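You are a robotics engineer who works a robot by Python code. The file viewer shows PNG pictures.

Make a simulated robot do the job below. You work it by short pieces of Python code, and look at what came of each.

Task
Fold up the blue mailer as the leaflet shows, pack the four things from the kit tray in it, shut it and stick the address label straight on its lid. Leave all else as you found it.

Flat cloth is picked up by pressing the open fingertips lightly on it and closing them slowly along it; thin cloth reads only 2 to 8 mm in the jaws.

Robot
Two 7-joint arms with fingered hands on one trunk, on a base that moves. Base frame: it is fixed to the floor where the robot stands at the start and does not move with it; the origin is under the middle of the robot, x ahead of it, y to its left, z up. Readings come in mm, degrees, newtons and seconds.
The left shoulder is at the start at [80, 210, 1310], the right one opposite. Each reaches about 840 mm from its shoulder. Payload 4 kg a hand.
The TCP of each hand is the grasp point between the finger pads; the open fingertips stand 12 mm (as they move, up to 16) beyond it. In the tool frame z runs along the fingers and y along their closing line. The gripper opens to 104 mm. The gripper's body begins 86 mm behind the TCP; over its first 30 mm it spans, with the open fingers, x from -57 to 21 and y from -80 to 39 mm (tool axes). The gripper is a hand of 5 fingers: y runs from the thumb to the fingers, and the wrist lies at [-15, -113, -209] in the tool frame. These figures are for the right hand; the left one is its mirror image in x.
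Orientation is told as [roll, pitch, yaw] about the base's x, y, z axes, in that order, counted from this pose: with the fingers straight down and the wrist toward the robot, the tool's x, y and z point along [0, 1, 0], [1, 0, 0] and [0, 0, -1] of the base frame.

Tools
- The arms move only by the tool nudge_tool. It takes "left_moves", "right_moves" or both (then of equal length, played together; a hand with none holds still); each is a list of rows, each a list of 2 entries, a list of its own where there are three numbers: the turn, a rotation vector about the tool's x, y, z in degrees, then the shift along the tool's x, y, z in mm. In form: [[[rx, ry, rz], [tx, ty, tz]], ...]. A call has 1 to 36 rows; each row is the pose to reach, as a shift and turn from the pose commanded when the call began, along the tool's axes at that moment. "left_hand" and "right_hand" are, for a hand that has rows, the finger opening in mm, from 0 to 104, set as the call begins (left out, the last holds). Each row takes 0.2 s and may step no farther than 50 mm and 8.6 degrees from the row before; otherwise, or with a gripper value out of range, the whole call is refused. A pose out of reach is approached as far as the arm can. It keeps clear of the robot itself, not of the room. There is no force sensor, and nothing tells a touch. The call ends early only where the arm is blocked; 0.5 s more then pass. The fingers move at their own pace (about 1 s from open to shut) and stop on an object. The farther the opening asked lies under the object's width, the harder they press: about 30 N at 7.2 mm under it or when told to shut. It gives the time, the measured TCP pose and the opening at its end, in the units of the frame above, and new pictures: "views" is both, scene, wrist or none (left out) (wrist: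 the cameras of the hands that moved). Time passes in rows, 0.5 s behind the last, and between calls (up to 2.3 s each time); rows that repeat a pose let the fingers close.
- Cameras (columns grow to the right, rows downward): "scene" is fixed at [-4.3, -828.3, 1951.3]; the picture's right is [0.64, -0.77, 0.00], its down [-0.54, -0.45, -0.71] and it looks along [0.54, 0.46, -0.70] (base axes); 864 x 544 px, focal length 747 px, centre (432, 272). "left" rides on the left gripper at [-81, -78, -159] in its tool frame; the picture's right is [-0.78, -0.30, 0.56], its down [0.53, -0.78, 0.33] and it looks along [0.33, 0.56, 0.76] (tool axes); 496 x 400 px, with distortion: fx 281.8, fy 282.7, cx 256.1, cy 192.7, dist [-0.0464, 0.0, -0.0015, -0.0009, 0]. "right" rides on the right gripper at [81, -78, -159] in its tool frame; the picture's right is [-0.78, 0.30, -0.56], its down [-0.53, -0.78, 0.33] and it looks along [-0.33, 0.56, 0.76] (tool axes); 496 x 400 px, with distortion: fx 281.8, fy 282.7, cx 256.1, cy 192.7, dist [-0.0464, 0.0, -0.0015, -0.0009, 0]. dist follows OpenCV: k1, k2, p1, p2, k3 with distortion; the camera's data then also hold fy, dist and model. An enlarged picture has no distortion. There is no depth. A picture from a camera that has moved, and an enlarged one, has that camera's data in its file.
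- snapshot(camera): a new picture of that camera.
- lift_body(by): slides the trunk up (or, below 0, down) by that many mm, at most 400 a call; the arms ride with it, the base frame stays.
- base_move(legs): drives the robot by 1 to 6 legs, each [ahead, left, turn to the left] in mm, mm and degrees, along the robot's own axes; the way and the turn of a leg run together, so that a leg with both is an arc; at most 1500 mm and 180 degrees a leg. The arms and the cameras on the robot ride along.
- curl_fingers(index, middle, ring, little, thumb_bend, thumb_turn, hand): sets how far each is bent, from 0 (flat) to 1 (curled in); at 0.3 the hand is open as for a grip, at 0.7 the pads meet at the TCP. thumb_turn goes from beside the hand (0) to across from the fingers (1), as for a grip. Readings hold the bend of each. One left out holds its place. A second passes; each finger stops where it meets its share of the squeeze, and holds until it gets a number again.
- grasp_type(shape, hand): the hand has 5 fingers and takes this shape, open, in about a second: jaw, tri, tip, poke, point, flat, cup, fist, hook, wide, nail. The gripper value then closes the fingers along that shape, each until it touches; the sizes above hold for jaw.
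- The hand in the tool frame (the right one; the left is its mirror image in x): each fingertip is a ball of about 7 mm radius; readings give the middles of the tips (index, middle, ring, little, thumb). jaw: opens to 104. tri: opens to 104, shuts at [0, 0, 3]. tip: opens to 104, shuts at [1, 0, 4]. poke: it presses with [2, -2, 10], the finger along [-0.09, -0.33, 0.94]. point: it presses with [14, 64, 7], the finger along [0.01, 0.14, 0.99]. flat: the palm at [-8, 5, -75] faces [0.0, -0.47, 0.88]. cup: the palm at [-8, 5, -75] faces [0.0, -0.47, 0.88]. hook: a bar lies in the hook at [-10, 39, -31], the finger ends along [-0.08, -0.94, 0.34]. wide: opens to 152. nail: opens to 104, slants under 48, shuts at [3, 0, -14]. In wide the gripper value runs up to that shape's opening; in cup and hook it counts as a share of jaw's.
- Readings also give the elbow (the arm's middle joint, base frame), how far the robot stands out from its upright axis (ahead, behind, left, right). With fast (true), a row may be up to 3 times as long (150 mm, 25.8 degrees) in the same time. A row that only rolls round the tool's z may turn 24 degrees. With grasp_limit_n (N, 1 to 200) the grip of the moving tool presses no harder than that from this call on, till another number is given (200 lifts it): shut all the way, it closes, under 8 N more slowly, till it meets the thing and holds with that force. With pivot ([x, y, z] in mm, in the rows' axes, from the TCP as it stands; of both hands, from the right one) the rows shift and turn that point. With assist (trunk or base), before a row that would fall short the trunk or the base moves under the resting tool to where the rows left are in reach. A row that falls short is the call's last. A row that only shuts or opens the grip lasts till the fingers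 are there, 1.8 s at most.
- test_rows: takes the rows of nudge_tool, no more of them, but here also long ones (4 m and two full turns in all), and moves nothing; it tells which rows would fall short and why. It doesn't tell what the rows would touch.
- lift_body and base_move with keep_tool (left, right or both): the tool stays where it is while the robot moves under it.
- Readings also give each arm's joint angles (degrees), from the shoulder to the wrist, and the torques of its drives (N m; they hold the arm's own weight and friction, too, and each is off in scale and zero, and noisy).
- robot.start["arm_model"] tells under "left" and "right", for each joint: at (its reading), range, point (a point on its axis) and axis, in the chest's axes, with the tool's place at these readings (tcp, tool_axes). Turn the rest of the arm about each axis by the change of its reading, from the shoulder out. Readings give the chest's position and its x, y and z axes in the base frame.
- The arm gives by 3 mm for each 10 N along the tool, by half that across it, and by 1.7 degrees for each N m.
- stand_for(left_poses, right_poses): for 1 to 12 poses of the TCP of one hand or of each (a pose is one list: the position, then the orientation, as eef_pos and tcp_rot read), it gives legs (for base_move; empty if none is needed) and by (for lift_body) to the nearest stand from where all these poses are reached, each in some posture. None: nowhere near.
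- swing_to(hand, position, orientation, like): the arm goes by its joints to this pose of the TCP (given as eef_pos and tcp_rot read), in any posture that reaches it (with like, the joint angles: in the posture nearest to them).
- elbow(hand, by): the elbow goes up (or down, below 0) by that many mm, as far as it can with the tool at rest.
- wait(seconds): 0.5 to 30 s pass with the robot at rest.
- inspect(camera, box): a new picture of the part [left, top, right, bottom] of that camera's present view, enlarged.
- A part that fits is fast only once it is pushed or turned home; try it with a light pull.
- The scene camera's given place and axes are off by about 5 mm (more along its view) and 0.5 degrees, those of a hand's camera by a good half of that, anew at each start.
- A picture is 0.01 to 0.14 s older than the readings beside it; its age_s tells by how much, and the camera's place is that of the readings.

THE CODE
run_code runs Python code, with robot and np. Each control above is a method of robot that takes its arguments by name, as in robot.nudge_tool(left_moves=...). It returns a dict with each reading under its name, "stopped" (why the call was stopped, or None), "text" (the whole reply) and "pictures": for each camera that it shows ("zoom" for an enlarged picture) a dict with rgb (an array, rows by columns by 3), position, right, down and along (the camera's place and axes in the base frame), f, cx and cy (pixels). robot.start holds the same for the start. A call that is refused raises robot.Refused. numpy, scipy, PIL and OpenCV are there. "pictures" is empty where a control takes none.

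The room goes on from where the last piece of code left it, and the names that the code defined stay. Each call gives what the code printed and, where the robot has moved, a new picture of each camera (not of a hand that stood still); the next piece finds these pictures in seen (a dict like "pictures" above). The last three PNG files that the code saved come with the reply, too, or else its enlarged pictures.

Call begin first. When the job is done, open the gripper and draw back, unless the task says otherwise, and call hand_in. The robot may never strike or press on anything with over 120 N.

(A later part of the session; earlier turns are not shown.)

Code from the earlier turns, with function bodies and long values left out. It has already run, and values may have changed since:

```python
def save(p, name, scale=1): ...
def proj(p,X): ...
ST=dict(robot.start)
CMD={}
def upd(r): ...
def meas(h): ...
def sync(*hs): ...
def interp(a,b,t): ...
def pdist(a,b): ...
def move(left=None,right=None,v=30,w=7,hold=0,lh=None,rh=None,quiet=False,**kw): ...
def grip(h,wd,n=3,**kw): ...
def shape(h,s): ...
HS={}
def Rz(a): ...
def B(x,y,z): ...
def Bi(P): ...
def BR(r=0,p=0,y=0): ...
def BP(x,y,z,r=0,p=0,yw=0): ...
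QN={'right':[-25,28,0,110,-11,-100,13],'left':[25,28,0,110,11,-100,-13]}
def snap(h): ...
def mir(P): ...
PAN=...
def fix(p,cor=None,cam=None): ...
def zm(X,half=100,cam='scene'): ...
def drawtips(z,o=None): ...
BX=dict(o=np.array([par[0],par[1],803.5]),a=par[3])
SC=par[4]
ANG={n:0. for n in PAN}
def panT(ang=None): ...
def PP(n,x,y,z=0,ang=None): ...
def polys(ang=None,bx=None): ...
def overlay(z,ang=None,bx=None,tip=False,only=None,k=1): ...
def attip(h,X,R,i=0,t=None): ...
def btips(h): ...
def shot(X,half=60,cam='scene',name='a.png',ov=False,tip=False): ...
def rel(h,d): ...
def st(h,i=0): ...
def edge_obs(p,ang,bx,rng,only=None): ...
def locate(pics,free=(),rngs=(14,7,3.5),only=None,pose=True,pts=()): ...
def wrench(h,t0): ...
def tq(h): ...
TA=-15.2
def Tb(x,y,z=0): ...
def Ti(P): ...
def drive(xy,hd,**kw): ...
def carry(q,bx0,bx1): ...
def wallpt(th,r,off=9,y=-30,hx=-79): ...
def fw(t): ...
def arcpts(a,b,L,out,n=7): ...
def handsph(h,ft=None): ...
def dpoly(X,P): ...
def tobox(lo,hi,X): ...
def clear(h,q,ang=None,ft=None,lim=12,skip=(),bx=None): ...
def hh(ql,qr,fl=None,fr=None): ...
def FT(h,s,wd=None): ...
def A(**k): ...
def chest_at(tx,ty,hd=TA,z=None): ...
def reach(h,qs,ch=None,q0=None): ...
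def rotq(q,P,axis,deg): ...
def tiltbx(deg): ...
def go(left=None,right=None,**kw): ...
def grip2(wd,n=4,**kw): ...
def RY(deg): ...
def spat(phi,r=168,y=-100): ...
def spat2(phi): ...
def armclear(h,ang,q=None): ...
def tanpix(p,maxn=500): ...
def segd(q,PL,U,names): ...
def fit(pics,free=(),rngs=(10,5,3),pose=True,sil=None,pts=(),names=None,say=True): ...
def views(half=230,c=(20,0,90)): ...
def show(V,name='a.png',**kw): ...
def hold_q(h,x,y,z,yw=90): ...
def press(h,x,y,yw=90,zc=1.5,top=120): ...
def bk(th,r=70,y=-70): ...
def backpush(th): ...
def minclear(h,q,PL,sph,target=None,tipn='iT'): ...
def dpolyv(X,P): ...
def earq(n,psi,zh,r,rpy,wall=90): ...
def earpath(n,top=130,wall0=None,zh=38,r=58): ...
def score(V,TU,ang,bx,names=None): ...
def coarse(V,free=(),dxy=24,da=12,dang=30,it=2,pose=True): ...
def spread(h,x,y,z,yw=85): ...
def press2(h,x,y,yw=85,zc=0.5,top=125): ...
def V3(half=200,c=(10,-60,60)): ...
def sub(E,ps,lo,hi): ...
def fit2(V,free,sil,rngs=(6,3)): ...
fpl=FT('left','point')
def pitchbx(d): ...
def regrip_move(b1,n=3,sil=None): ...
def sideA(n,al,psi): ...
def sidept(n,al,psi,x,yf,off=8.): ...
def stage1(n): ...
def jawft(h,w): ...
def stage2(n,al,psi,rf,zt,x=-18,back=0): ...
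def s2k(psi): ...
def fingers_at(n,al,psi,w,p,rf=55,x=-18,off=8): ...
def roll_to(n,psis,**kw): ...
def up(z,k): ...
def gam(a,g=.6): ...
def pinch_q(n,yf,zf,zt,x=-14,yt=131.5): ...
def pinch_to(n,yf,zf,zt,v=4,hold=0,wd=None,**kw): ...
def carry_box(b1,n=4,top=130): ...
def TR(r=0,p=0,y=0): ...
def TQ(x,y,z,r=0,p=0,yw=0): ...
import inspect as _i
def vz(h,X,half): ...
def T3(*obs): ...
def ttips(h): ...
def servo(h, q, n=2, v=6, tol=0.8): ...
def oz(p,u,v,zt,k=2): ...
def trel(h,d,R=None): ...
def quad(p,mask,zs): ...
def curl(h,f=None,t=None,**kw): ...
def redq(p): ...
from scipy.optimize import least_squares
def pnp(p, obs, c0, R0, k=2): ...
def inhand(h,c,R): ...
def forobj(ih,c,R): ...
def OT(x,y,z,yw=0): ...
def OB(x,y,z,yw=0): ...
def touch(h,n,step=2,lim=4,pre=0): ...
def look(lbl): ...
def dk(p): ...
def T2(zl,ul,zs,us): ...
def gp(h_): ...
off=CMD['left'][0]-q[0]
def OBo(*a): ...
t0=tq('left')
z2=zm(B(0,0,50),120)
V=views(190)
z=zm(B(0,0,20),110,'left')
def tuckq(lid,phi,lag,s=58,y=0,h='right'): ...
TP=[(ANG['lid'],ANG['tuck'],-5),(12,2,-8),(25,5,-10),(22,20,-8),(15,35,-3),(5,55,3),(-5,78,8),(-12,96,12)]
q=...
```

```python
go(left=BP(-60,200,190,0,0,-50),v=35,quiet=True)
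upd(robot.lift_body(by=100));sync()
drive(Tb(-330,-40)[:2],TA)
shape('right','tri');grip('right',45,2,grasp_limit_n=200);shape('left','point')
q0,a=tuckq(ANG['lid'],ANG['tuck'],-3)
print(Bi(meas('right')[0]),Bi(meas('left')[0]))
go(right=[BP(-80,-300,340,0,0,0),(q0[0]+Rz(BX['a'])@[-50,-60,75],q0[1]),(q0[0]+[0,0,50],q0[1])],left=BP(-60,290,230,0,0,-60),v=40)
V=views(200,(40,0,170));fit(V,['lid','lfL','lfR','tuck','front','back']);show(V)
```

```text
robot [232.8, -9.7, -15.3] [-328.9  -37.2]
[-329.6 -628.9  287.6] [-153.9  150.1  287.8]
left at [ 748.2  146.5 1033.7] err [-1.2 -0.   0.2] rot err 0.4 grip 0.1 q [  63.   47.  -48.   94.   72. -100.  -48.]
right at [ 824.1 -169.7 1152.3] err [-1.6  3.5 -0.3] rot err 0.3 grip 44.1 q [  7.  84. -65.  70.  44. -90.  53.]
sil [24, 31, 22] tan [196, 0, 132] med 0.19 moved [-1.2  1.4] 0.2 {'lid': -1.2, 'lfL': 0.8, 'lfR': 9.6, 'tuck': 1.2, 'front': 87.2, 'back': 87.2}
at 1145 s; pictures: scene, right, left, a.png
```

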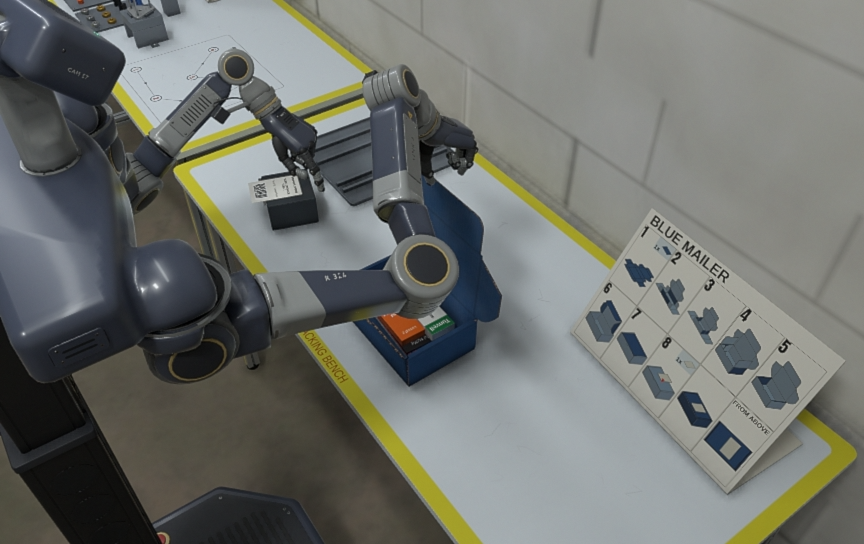

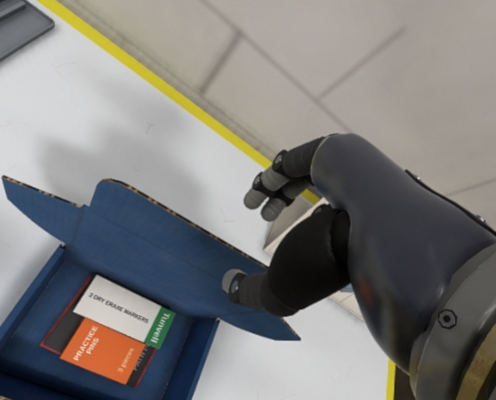

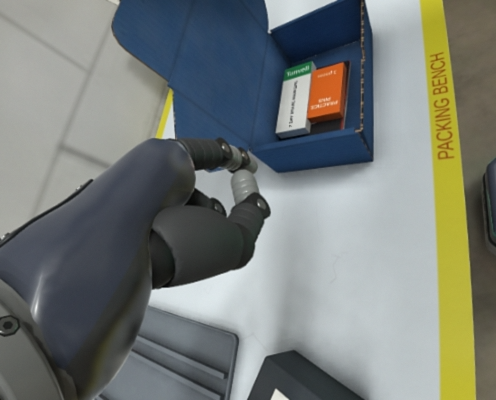

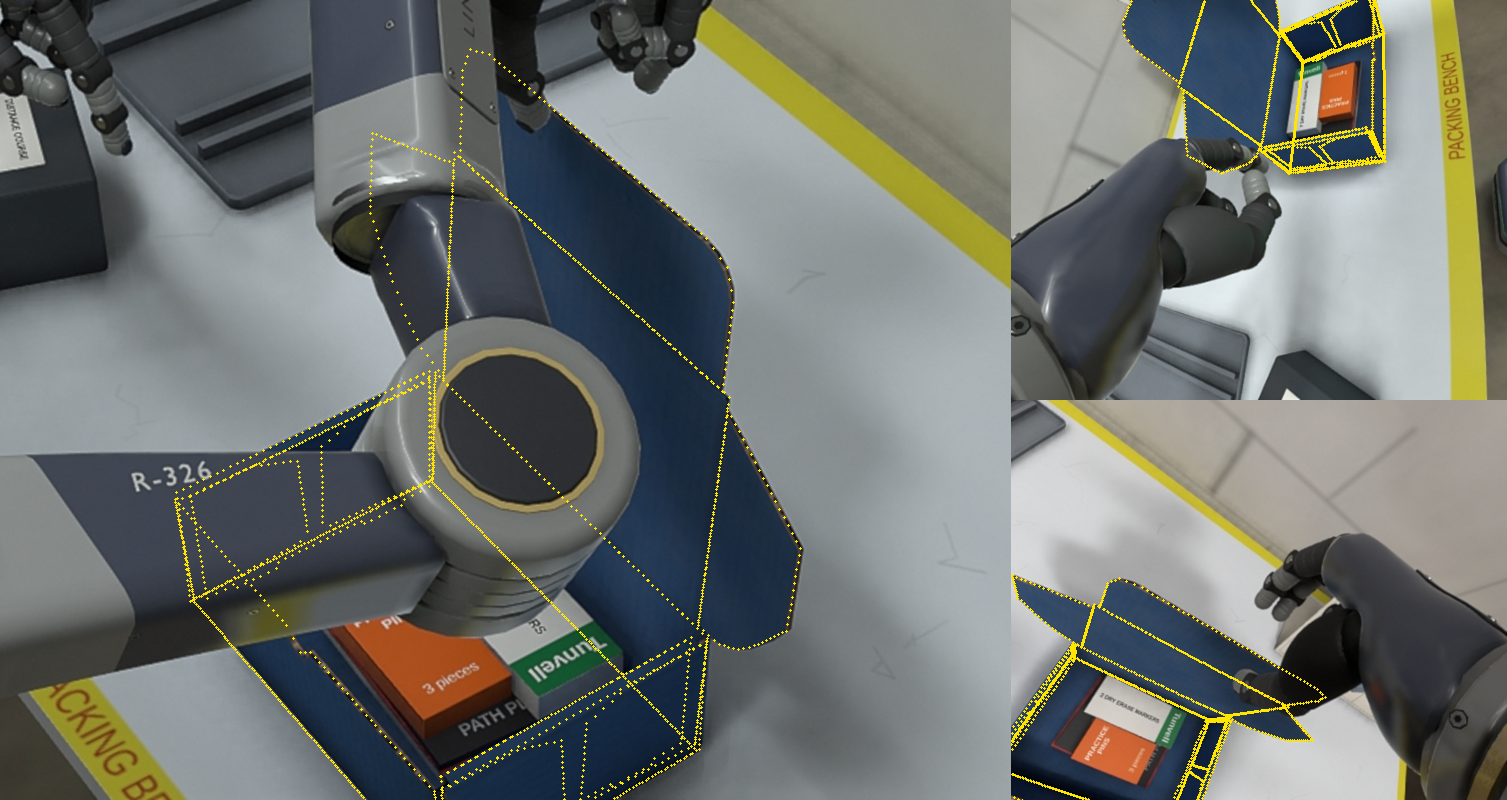

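```python
q0,a=tuckq(ANG['lid'],ANG['tuck'],-3)
go(right=q0,left=BP(20,330,280,0,-15,-80),v=15,quiet=True)
t0=tq('right');grip('right',0,5);print(ST['right_grip_width'],wrench('right',t0))
go(right=[tuckq(*t)[0] for t in TP[1:3]],v=10,w=4,quiet=True);print(wrench('right',t0),ST['right_grip_width'])
go(right=[tuckq(*t)[0] for t in TP[3:5]],v=4,w=3,quiet=True);print(ST['right_grip_width'],Bi(meas('right')[0]),Bi(CMD['right'][0]))
ANG.update(lid=15,tuck=35)
V=views(200,(40,0,170));coarse(V,['lid','tuck'],pose=False,dang=15);fit(V,['lid','lfL','lfR','tuck']);show(V)
```

```text
0.2 [ 0.9  1.  -3. ]
[7.8 6.1 7.4] 0.2
0.2 [  0.3   0.9 285.2] [  4.7  -0.  275.9]
sil [2, 16, 9] tan [24, 0, 196] med 0.25 moved [ 0.9 -0.9] 5.5 {'lid': 13.5, 'lfL': 2.6, 'lfR': 32.1, 'tuck': 24.5}
at 1155 s; pictures: scene, right, left, a.png
```

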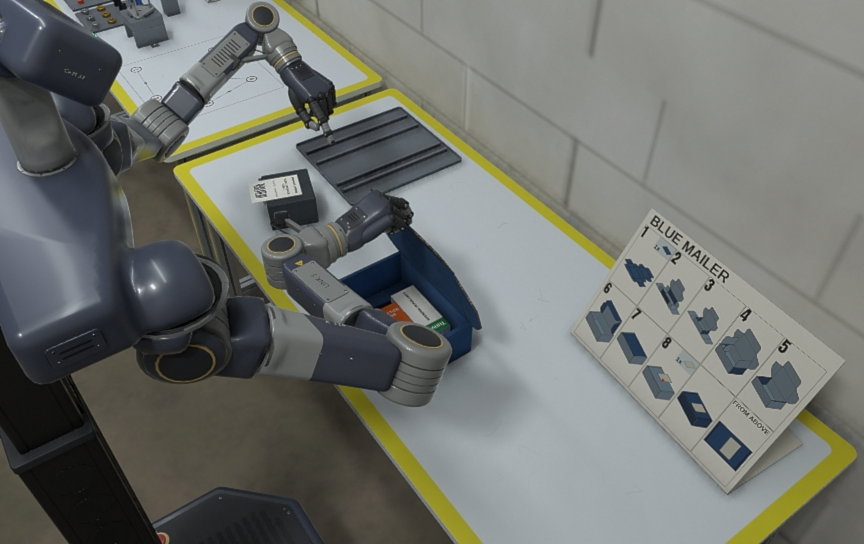

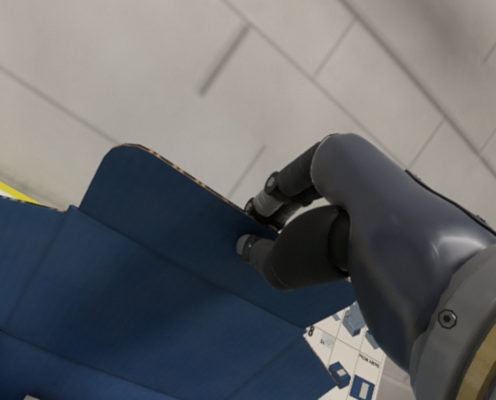

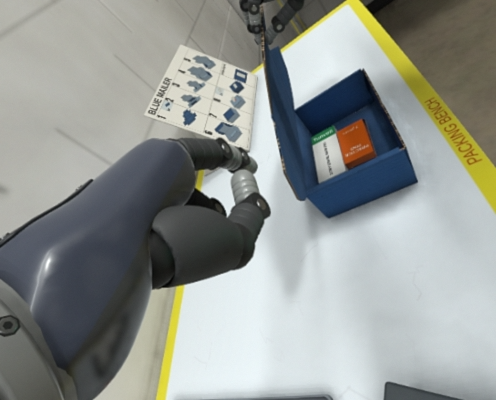

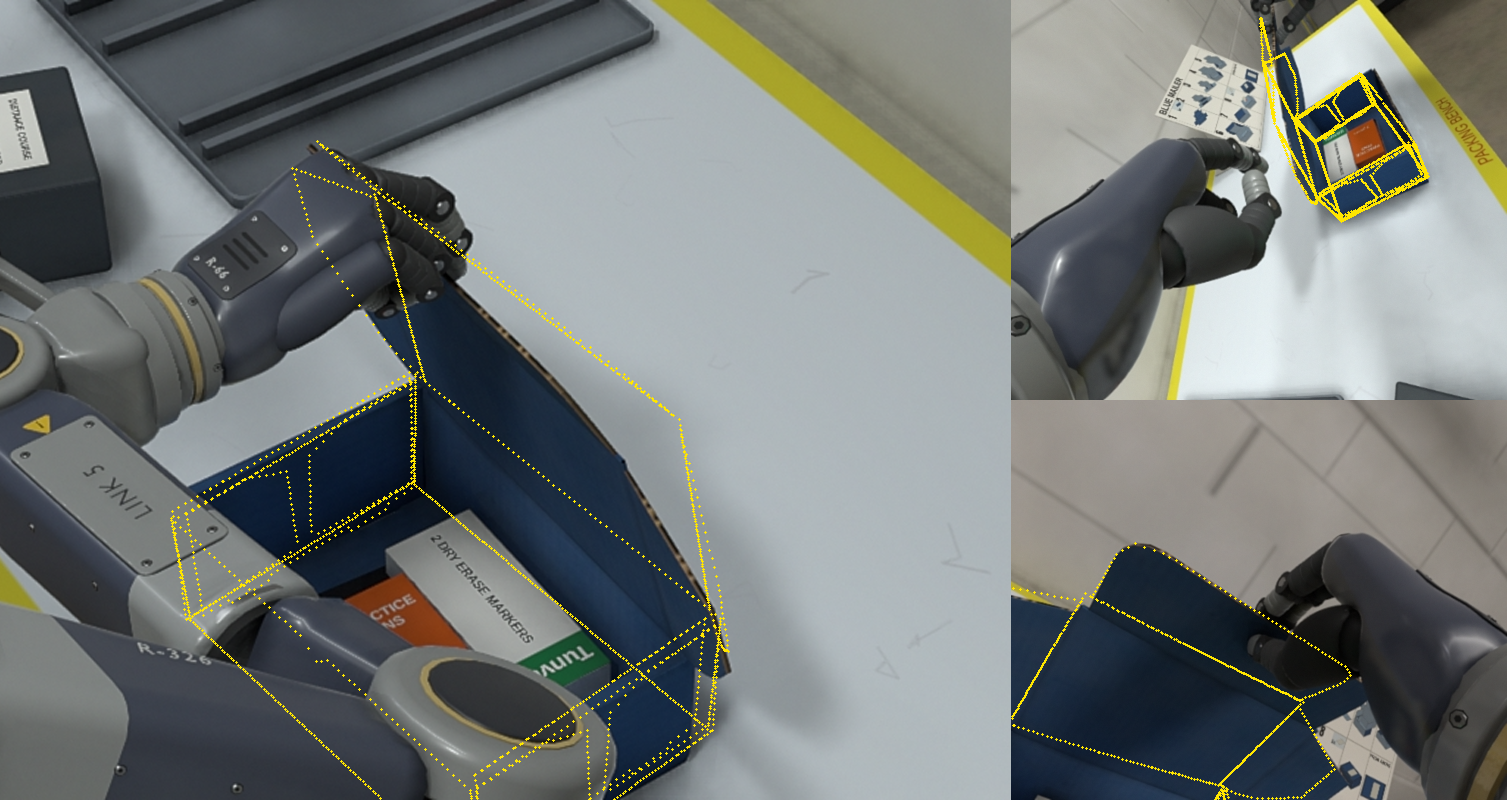

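```python
BX.update(o=np.array([733.1,-147.5,803.5]),a=-14.5);ANG.update(lfR=9.6,lfL=1,lid=22,tuck=10)
z=zm(B(40,0,200),150,'left');zr=snap('right')
fit(V,['lid','tuck'],pose=False);show(V);save(overlay(z,k=2),'b.png');print(btips('right')[[0,1,4]],ST['right_fingertips'],ST['right_joint torques'])
```

```text
sil [7, 20, 12] tan [294, 0, 197] med 0.60 moved [-0.  0.] -0.0 {'lid': 23.1, 'tuck': 4.9}
[[  7.7   8.1 287.3]
 [  8.6  -7.  286.1]
 [ -1.6   1.2 280. ]] [[7.2, 6.3, 4.4], [-7.9, 5.8, 5.7], [-25.2, -3.6, -65.3], [-36.9, -5.6, -71.2], [0.4, -5.3, 1.7]] [1.31, 7.11, 1.54, -0.21, 1.23, -0.09, -0.1]
at 1155 s; pictures: a.png, b.png
```

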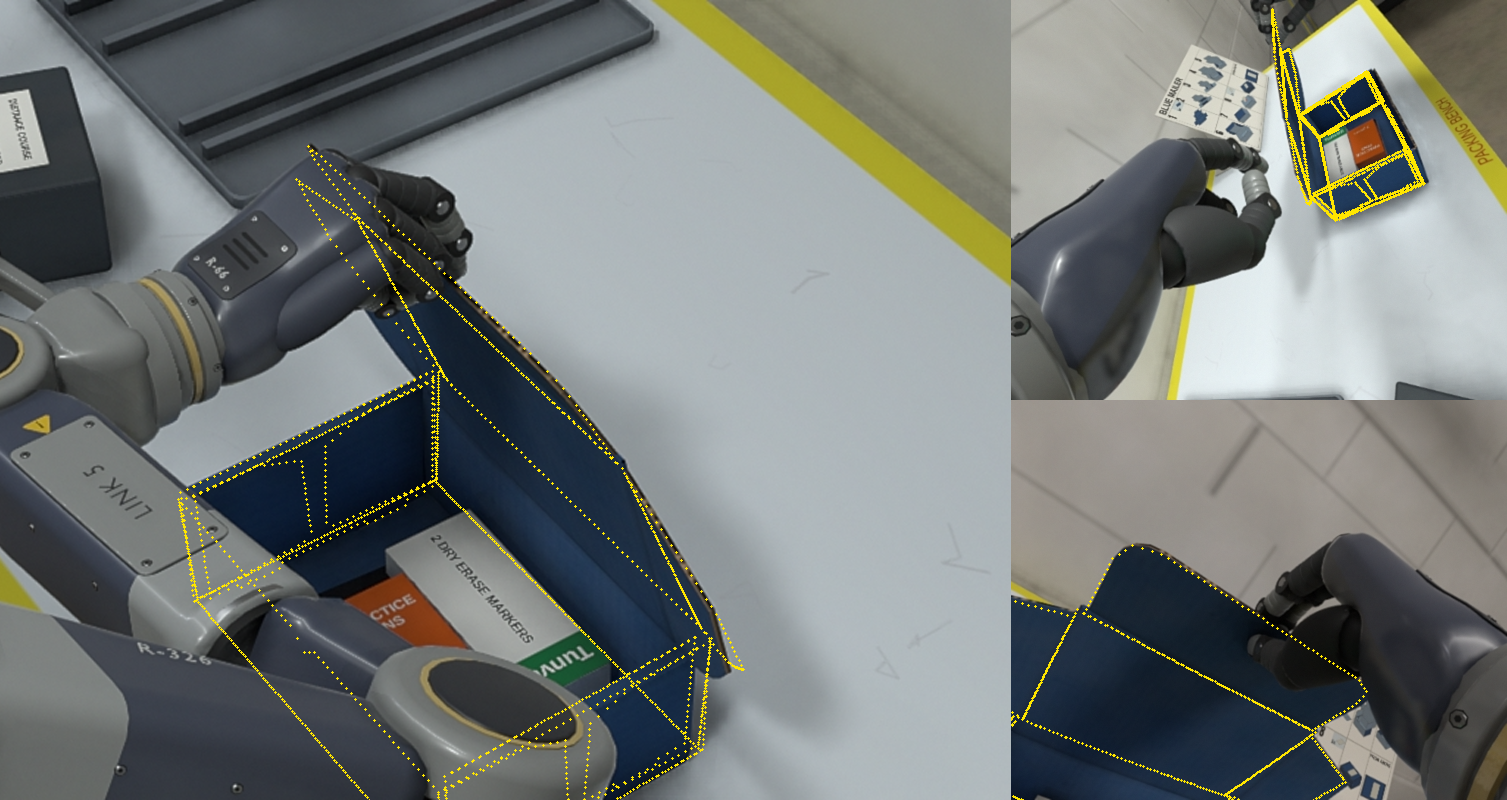

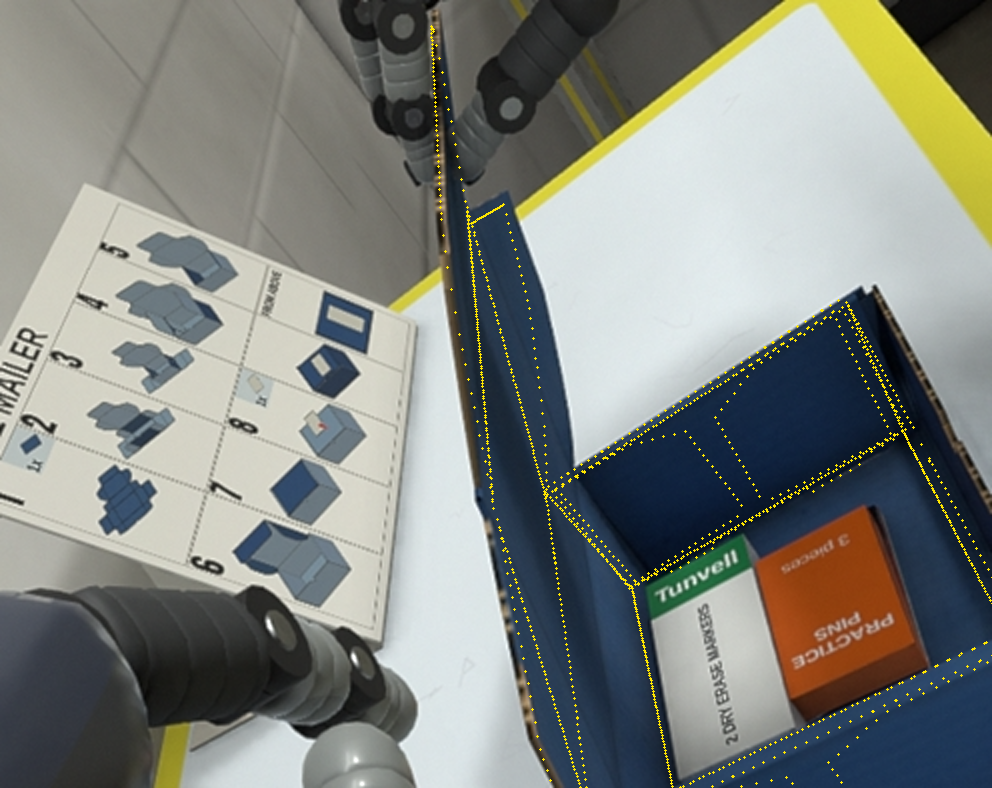

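```python
t1=tq('right');p1=meas('right')[0]
u=Rz(BX['a'])@np.array([-np.sin(np.radians(22)),0,np.cos(np.radians(22))])
for i in range(3):
    move(right=(CMD['right'][0]+4*u,CMD['right'][1]),v=4,quiet=True);print(-wrench('right',t1),Bi(meas('right')[0]),Bi(CMD['right'][0]))
print(ST['right_fingertips'],pdist(meas('right'),CMD['right']))
```

```text
[-3.4 -2.6  5.2] [  0.3   0.8 285.5] [  3.3  -0.  279.6]
[-2.5 -0.1  9.3] [  1.3  -0.3 285.1] [  1.8  -0.  283.3]
[-4.3  0.4 13.2] [ -0.   -0.3 287.9] [  0.3  -0.  287. ]
[[6.6, 6.2, 4.1], [-9.2, 5.9, 4.8], [-25.2, -3.6, -65.3], [-36.9, -5.6, -71.2], [0.4, -5.3, 1.7]] (np.float64(0.979948249062398), np.float64(0.5123549137411033))
at 1157 s; pictures: scene
```

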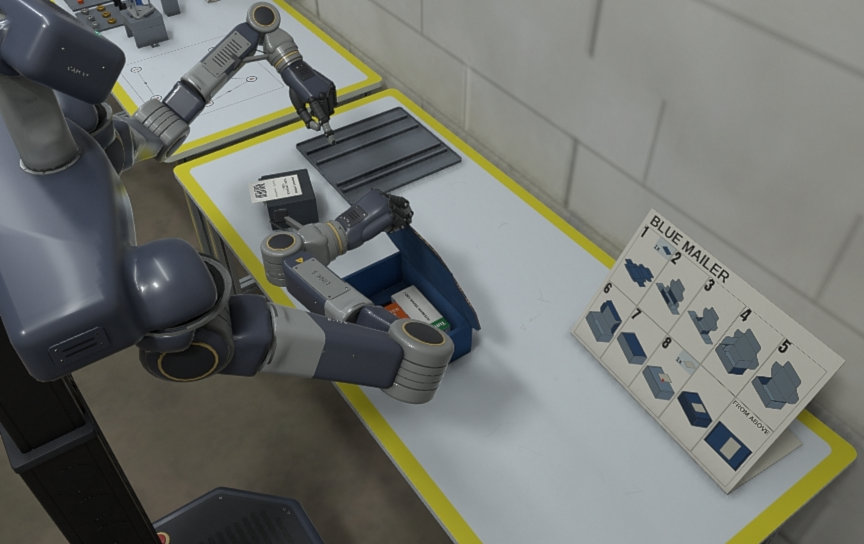

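```python
def tuckq(lid,phi,lag,s=62,y=0):
    a=A(lid=lid,tuck=phi);P=B(*PP('tuck',315+s,y,0,a));psi=ANG['back']-90+lid+phi
    R=RY(-(psi-lag))@BR(0,0,0)
    return (P-R@np.array([0,0,3.5]),R),a
print(Bi(tuckq(23.1,5,-20)[0][0]),Bi(meas('right')[0]))
ST2=[(23.1,5,-20),(18,22,-10),(13,38,-3),(8,55,3)]
SL=handsph('left',fpl);ftl=np.array(ST['left_fingertips']);print(ftl)
best=[]
for y in(30,50):
  for yw in range(-80,1,15):
    for p in range(-60,1,15):
      for r in(-30,-15,0,15,30):
        R=BR(r,p,yw);c=99;qs=[]
        for t in ST2:
            qr,a=tuckq(*t);X=B(*PP('lid',161.5+112,y,8,a));ql=attip('left',X,R);qs.append(ql)
            m=minclear('left',ql,polys(a),SL,'lid')[0];c=min(c,m,hh(ql,qr,fpl,FT('right','tri',0))[2]-10)
            if c<6: break
        if c>=6:
            rr=reach('left',qs);best.append((round(c),min(x[1] for x in rr),max(x[0] for x in rr),y,r,p,yw))
print(sorted([b for b in best if b[2]<1 and b[1]>15],reverse=True)[:15])
```

```text
[  0.2  -0.  286.8] [ -0.   -0.3 287.9]
[[-13.8  61.8   0. ]
 [ 10.1  -7.5 -56.9]
 [ 25.3  -9.9 -62.8]
 [ 37.1 -10.2 -65.6]
 [-17.8  31.2 -27.1]]
[(15, 55, 0.0, 50, 30, -60, -35), (15, 53, 0.0, 30, 30, -60, -35), (15, 53, 0.0, 30, 15, -60, -5), (15, 50, 0.0, 50, 15, -60, -20), (15, 48, 0.0, 50, 15, -60, -5), (15, 46, 0.0, 30, 15, -60, -20), (15, 44, 0.0, 50, 0, -60, -5), (15, 44, 0.0, 30, 30, -60, -20), (15, 41, 0.0, 50, 30, -60, -5), (15, 40, 0.0, 30, 0, -60, -5), (15, 39, 0.0, 30, 30, -60, -50), (15, 37, 0.0, 30, 30, -60, -5), (15, 33, 0.0, 50, 30, -60, -20), (15, 16, 0.0, 50, 30, -60, -50), (14, 58, 0.0, 30, -15, -60, -5)]
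at 1157 s; pictures: none, as the robot has not moved
```

```python
ANG.update(lid=23.1,tuck=5)
R=BR(30,-60,-35)
def supq(t,d=8):
    qr,a=tuckq(*t);return attip('left',B(*PP('lid',161.5+112,30,d,a)),R)
def pathclear(h,qs,ang=None,other=None,target=None,ft=None,fo=None,q0=None):
    sph=handsph(h,ft);PL=polys(ang);cur=q0 or CMD[h];out=[]
    for q in qs:
        m=(99,);mh=(0,0,999)
        for t in np.linspace(0,1,9)[1:]:
            qq=interp(cur,q,t);c=minclear(h,qq,PL,sph,target)
            if c[0]<m[0]: m=c
            if other is not None:
                c=hh(qq,other,ft,fo) if h=='left' else hh(other,qq,fo,ft)
                if c[2]<mh[2]: mh=c
        out.append((round(float(m[0])),*map(str,m[1:]),mh[2]));cur=q
    return out
qa=supq(ST2[0],70);path=[(B(-130,260,230),BR(15,-40,-50)),(qa[0]+Rz(BX['a'])@[-30,60,20],R),qa,supq(ST2[0],14)]
print(pathclear('left',path,other=CMD['right'],target='lid'))
go(left=path,v=30);print(Ti(ST['left_elbow']))
V=views(200,(40,0,170));show(V)
```

```text
[(99, 123), (55, 'front', 't', 95), (25, 'front', 't', 93), (22, 'lid', 'i', 72)]
left at [754.5 -90.7 937.8] err [-1.  -0.5  0.4] rot err 0.1 grip 0.1 q [  92.  -47.  -48.   83.   93.  -58. -158.]
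[-259.2  -60.   292.4]
at 1162 s; pictures: scene, left, a.png
```

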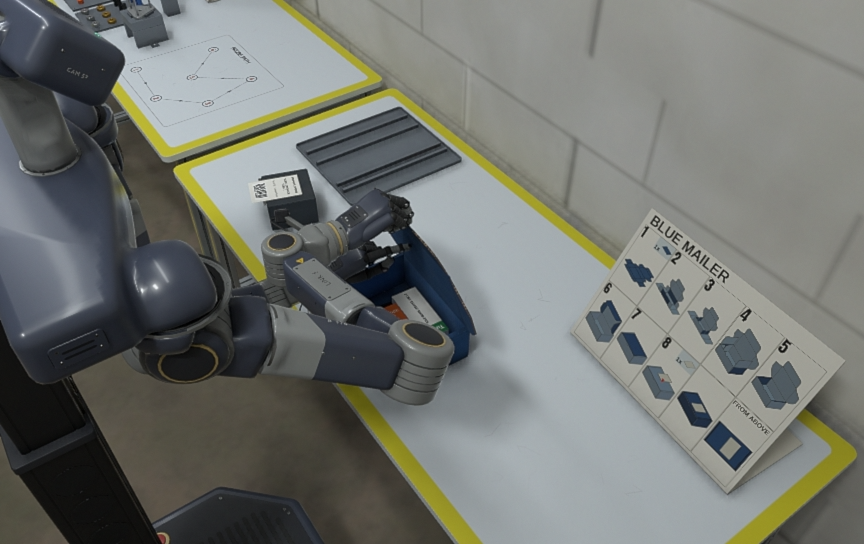

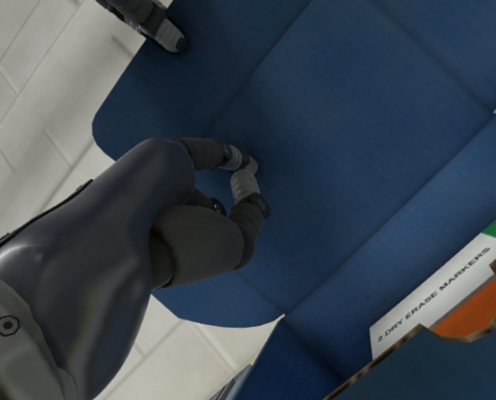

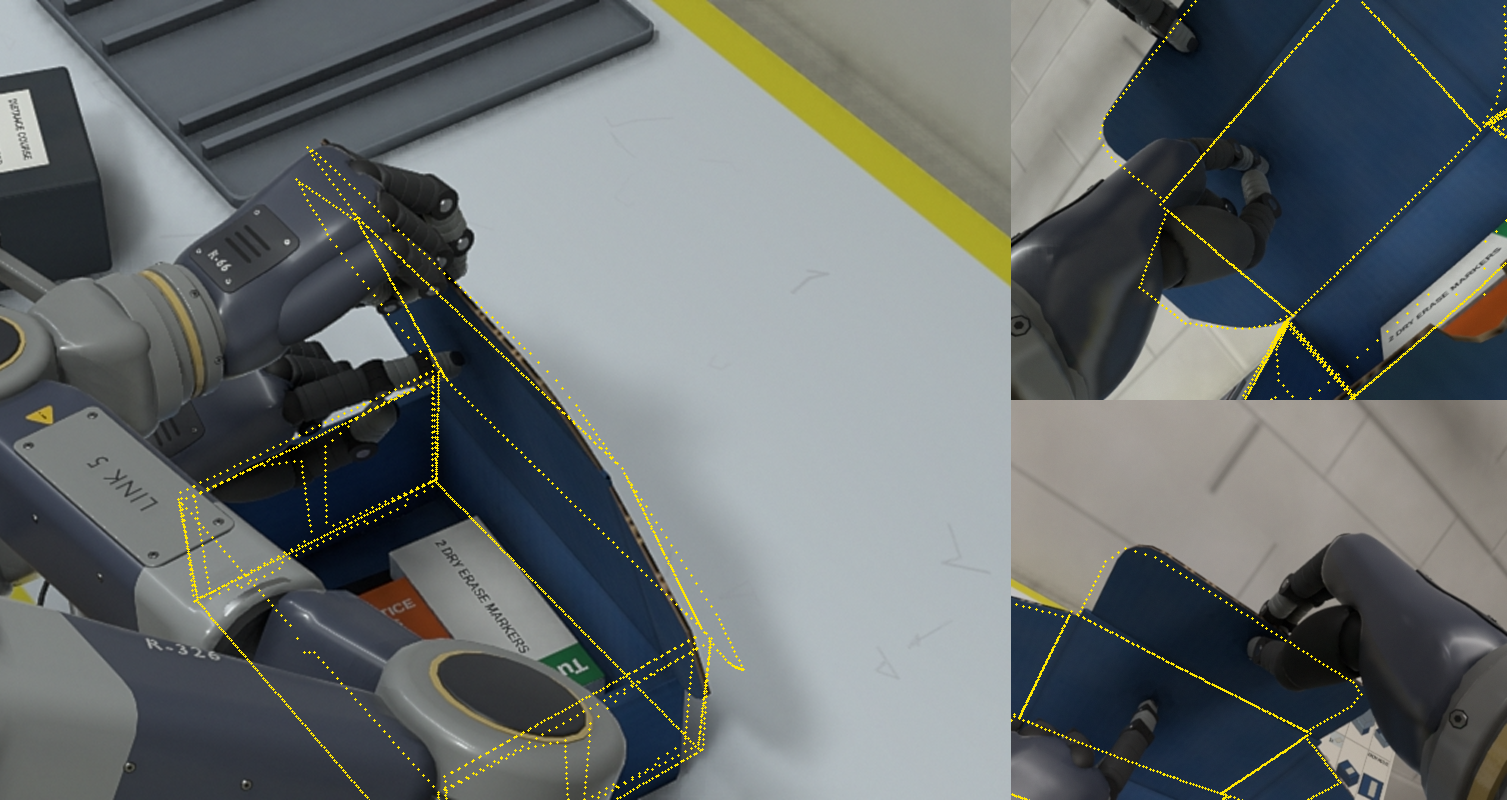

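```python
coarse(V,[],dxy=15,da=9);fit(V,['lid','tuck']);show(V)
print(btips('left')[0],clear('left',meas('left'),lim=30),ST['left_joint torques'])
print({k_:v_['range'] for k_,v_ in zip(range(7),robot.start['arm_model']['left']['joints'])} if 'joints' in robot.start['arm_model']['left'] else robot.start['arm_model']['left'].keys())
```

```text
sil [4, 0, 8] tan [256, 7, 111] med 0.41 moved [-5.1  2.1] -0.5 {'lid': 20.6, 'tuck': 10.3}
[ 13.4  33.1 184.4] {'lid': ('iT', 27)} [0.53, -7.22, -4.01, 3.68, 0.68, -0.95, 0.14]
dict_keys(['at', 'range', 'point', 'axis', 'slides', 'tcp', 'tool_axes'])
at 1162 s; pictures: a.png
```

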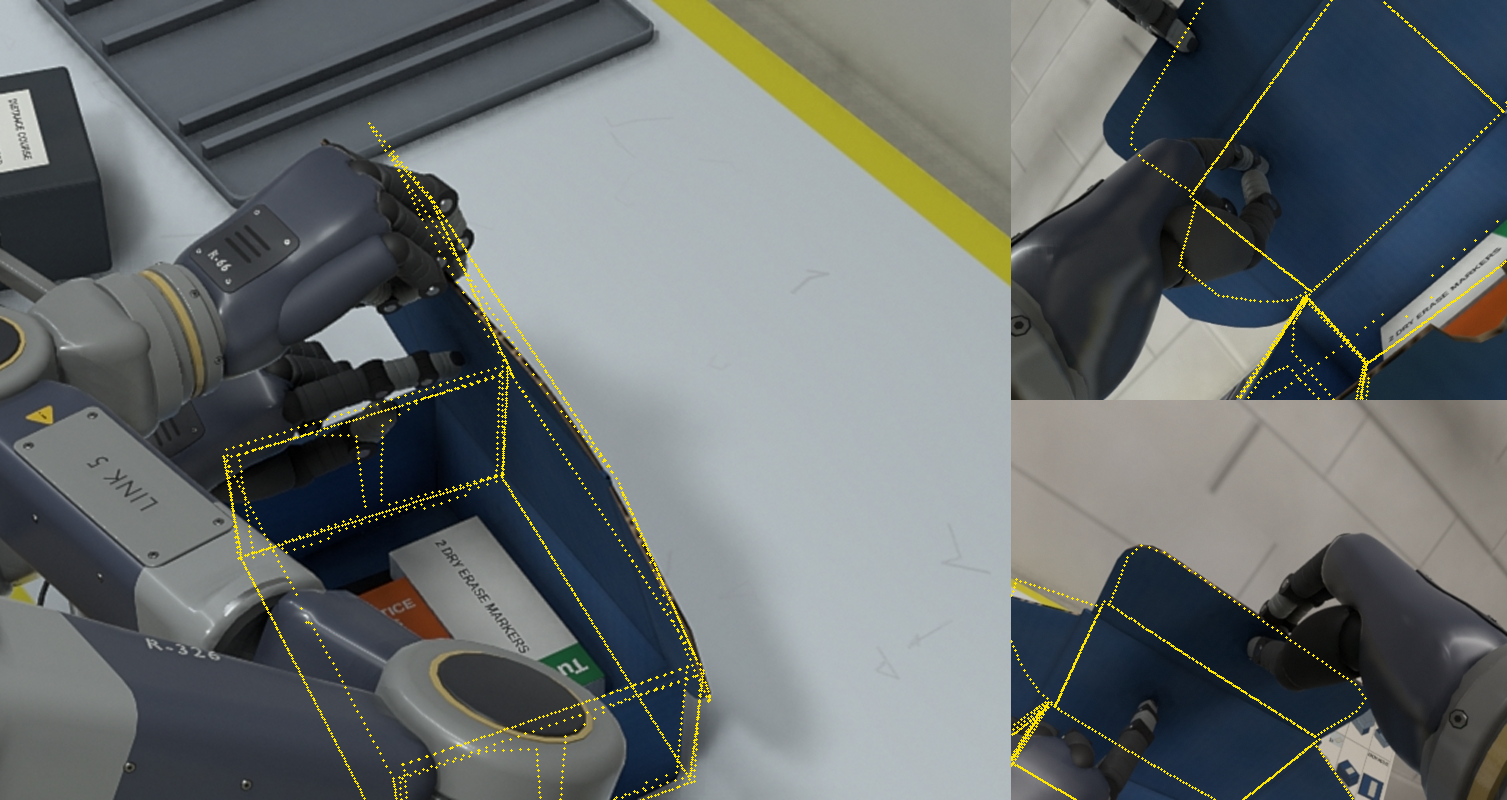

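```python
BX.update(o=np.array([733.1,-147.5,803.5]),a=-14.5);ANG.update(lid=23,tuck=5)
save(gam(up(V[1],2)),'a.png');save(gam(up(V[2],2)),'b.png');zs=zm(B(0,-40,100),170);save(gam(up(zs,1.5)),'c.png')
```

```text
at 1162 s; pictures: a.png, b.png, c.png
```

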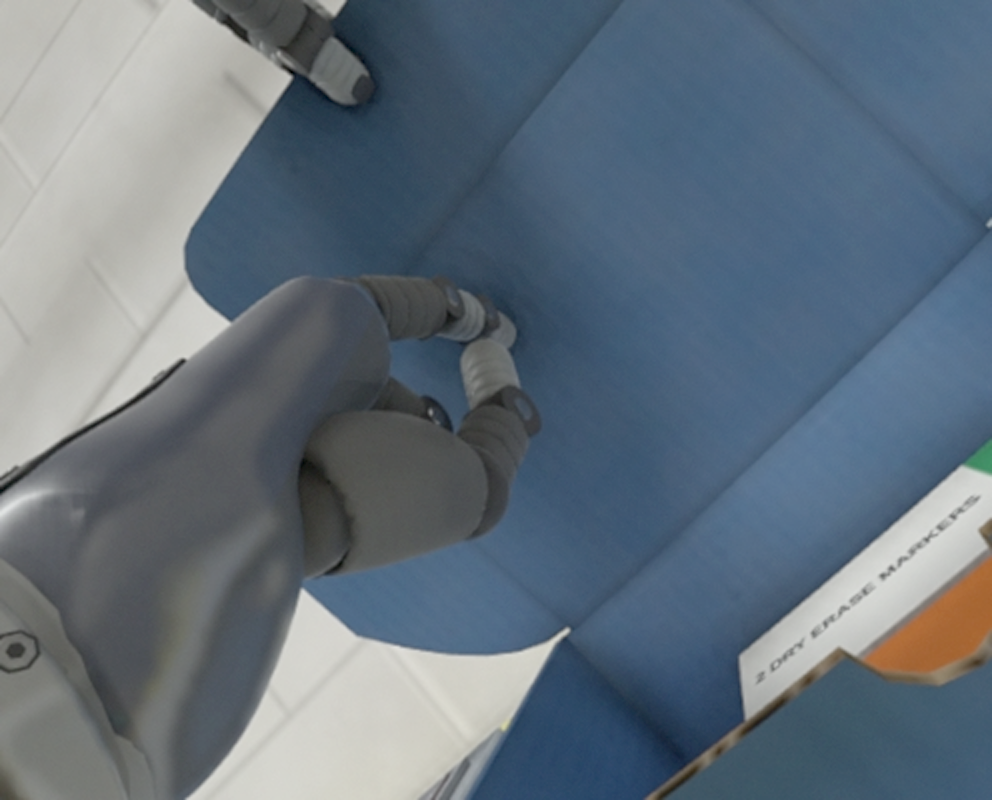

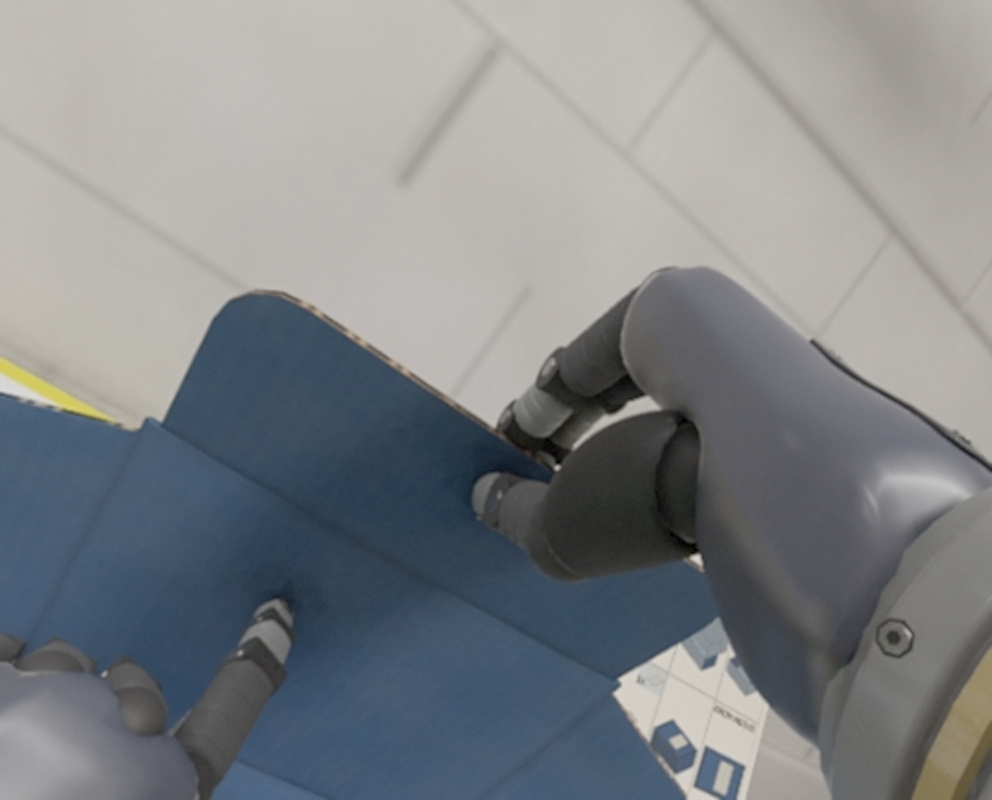

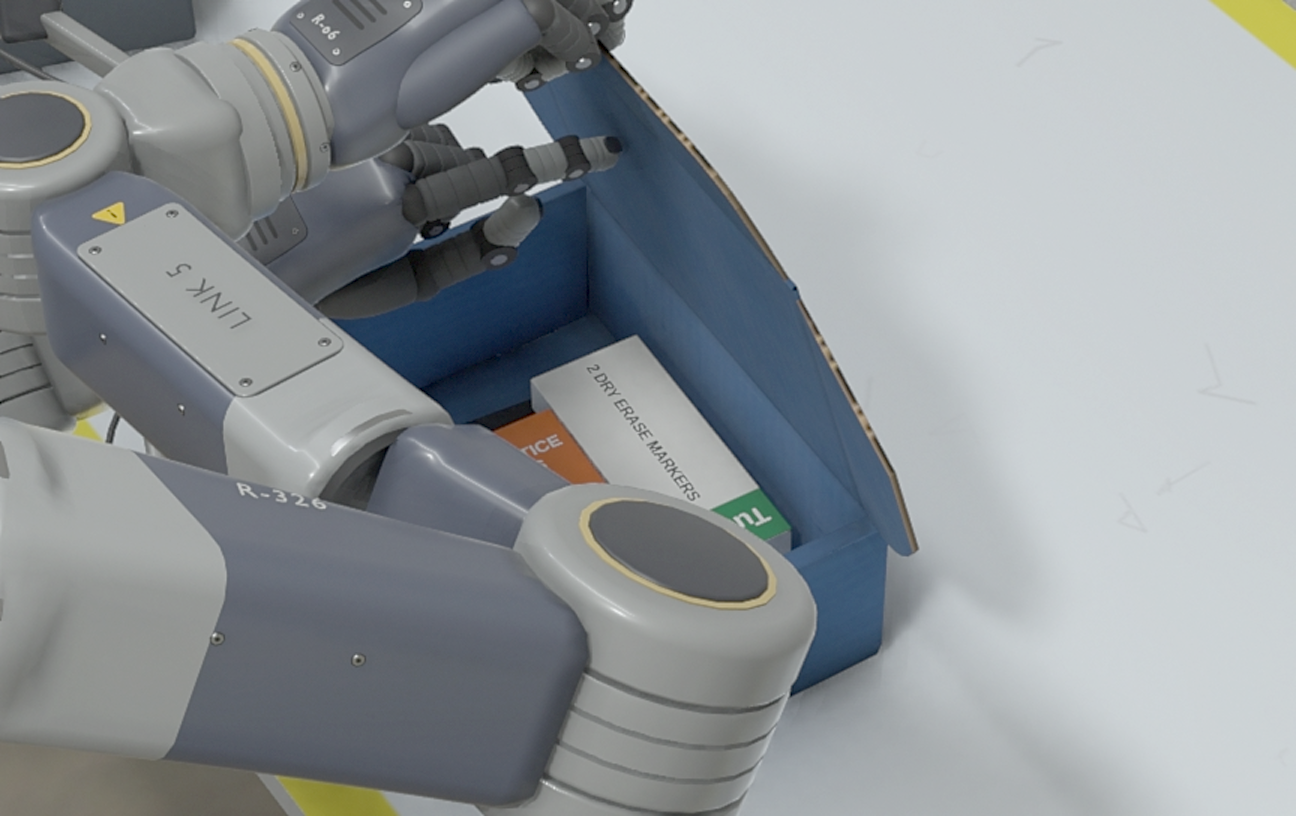

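```python
def ptfit(obs,free=(),pose=True):
    # obs: (pic, scale, panel, xflat, yflat, u, v)
    free=list(free);Q=[fix(o[0]) for o in obs]
    def unpack(x):
        a=dict(ANG);a.update(dict(zip(free,x[3:])));return a,dict(o=np.array([x[0],x[1],BX['o'][2]]),a=x[2])
    x0=np.r_[BX['o'][:2],BX['a'],[ANG[n] for n in free]]
    def res(x):
        a,b=unpack(x);r=[]
        for q,o in zip(Q,obs):
            X=b['o']+Rz(b['a'])@PP(o[2],o[3],o[4],0,a);uv=(np.array(o[5:7])-(o[1]-1)/2)/o[1]
            r+=list((proj(q,X)[0]-uv)*((X-q['position'])@q['along'])/q['f'])
        return np.r_[r,(x-x0)[:3]*(.01 if pose else 100),(x-x0)[3:]*.01]
    s=least_squares(res,x0,loss='soft_l1');a,b=unpack(s.x);ANG.update({k_:float(v_) for k_,v_ in a.items()});d=Bi(b['o']);da=b['a']-BX['a'];BX.update(b)
    print('res',np.round(s.fun[:2*len(obs)],1),'moved',d[:2],'%.1f'%da,{n:round(ANG[n],1) for n in free})
ptfit([(V[1],2,'lid',161.5,112,568,631),(V[1],2,'lid',161.5,-112,989,226),(V[1],2,'front',-160.5,11,842,652),(V[2],2,'lid',315,112,147,418),(V[2],2,'lid',315,-112,620,686),(V[2],2,'tuck',391,85,283,296),(zs,1.5,'lid',315,-112,795,290),(zs,1.5,'floor',80,-123,881,652),(zs,1.5,'floor',77.5,115,589,314)],['lid','tuck'])
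show(V);print(btips('left')[0],btips('right')[[0,1,4]],clear('left',meas('left'),lim=30))
```

```text
res [ 1.9 -2.7 -2.8  1.2 -0.6 -0.8 -1.1 -0.3  0.  -1.7  3.2  5.3 -0.9 -0.  -2.3  0.8 -0.3  1. ] moved [-14.9  -1.3] -4.2 {'lid': 18.8, 'tuck': 13.1}
[ 42.4  33.9 184.4] [[ 19.9   4.8 291.2]
 [ 20.9  -8.4 290. ]
 [ 11.6   0.6 282.1]] {'lid': ('iT', 3)}
at 1162 s; pictures: a.png
```

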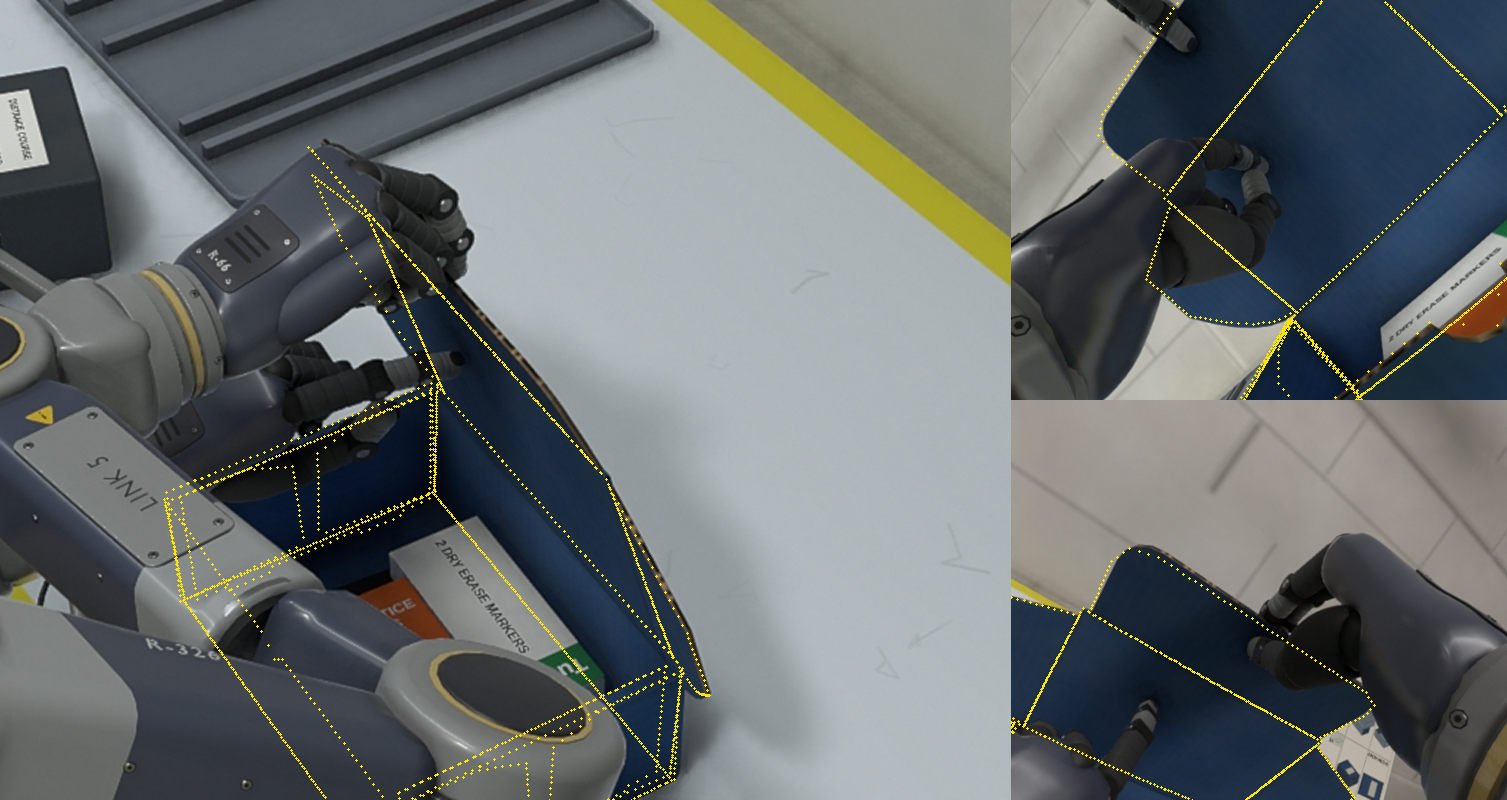

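```python
R=BR(30,-60,-31)
ST2=[(18.8,11,-18),(15,25,-10),(11,42,-3)]
print(Bi(tuckq(*ST2[0])[0][0]),Bi(meas('right')[0]),Bi(CMD['right'][0]))
dn=np.array([0,0,-3.])
def tq2(t): q=tuckq(*t)[0];return (q[0]+dn,q[1])
go(right=[tq2(t) for t in ST2],left=[supq(t,6) for t in ST2],v=3,w=2,quiet=True)
print(Bi(meas('right')[0]),Bi(CMD['right'][0]),btips('left')[0],Bi(meas('left')[0])-Bi(CMD['left'][0]))
ANG.update(lid=11,tuck=42);V=views(200,(40,0,170));show(V)
```

```text
[  9.5  -0.  289.6] [ 14.2   0.8 288.1] [ 15.1   2.3 287. ]
[  9.8  -2.  275.4] [ 10.1   0.  275. ] [ 60.3  33.3 192.5] [-1.2  2.6 -1.1]
at 1165 s; pictures: scene, right, left, a.png
```

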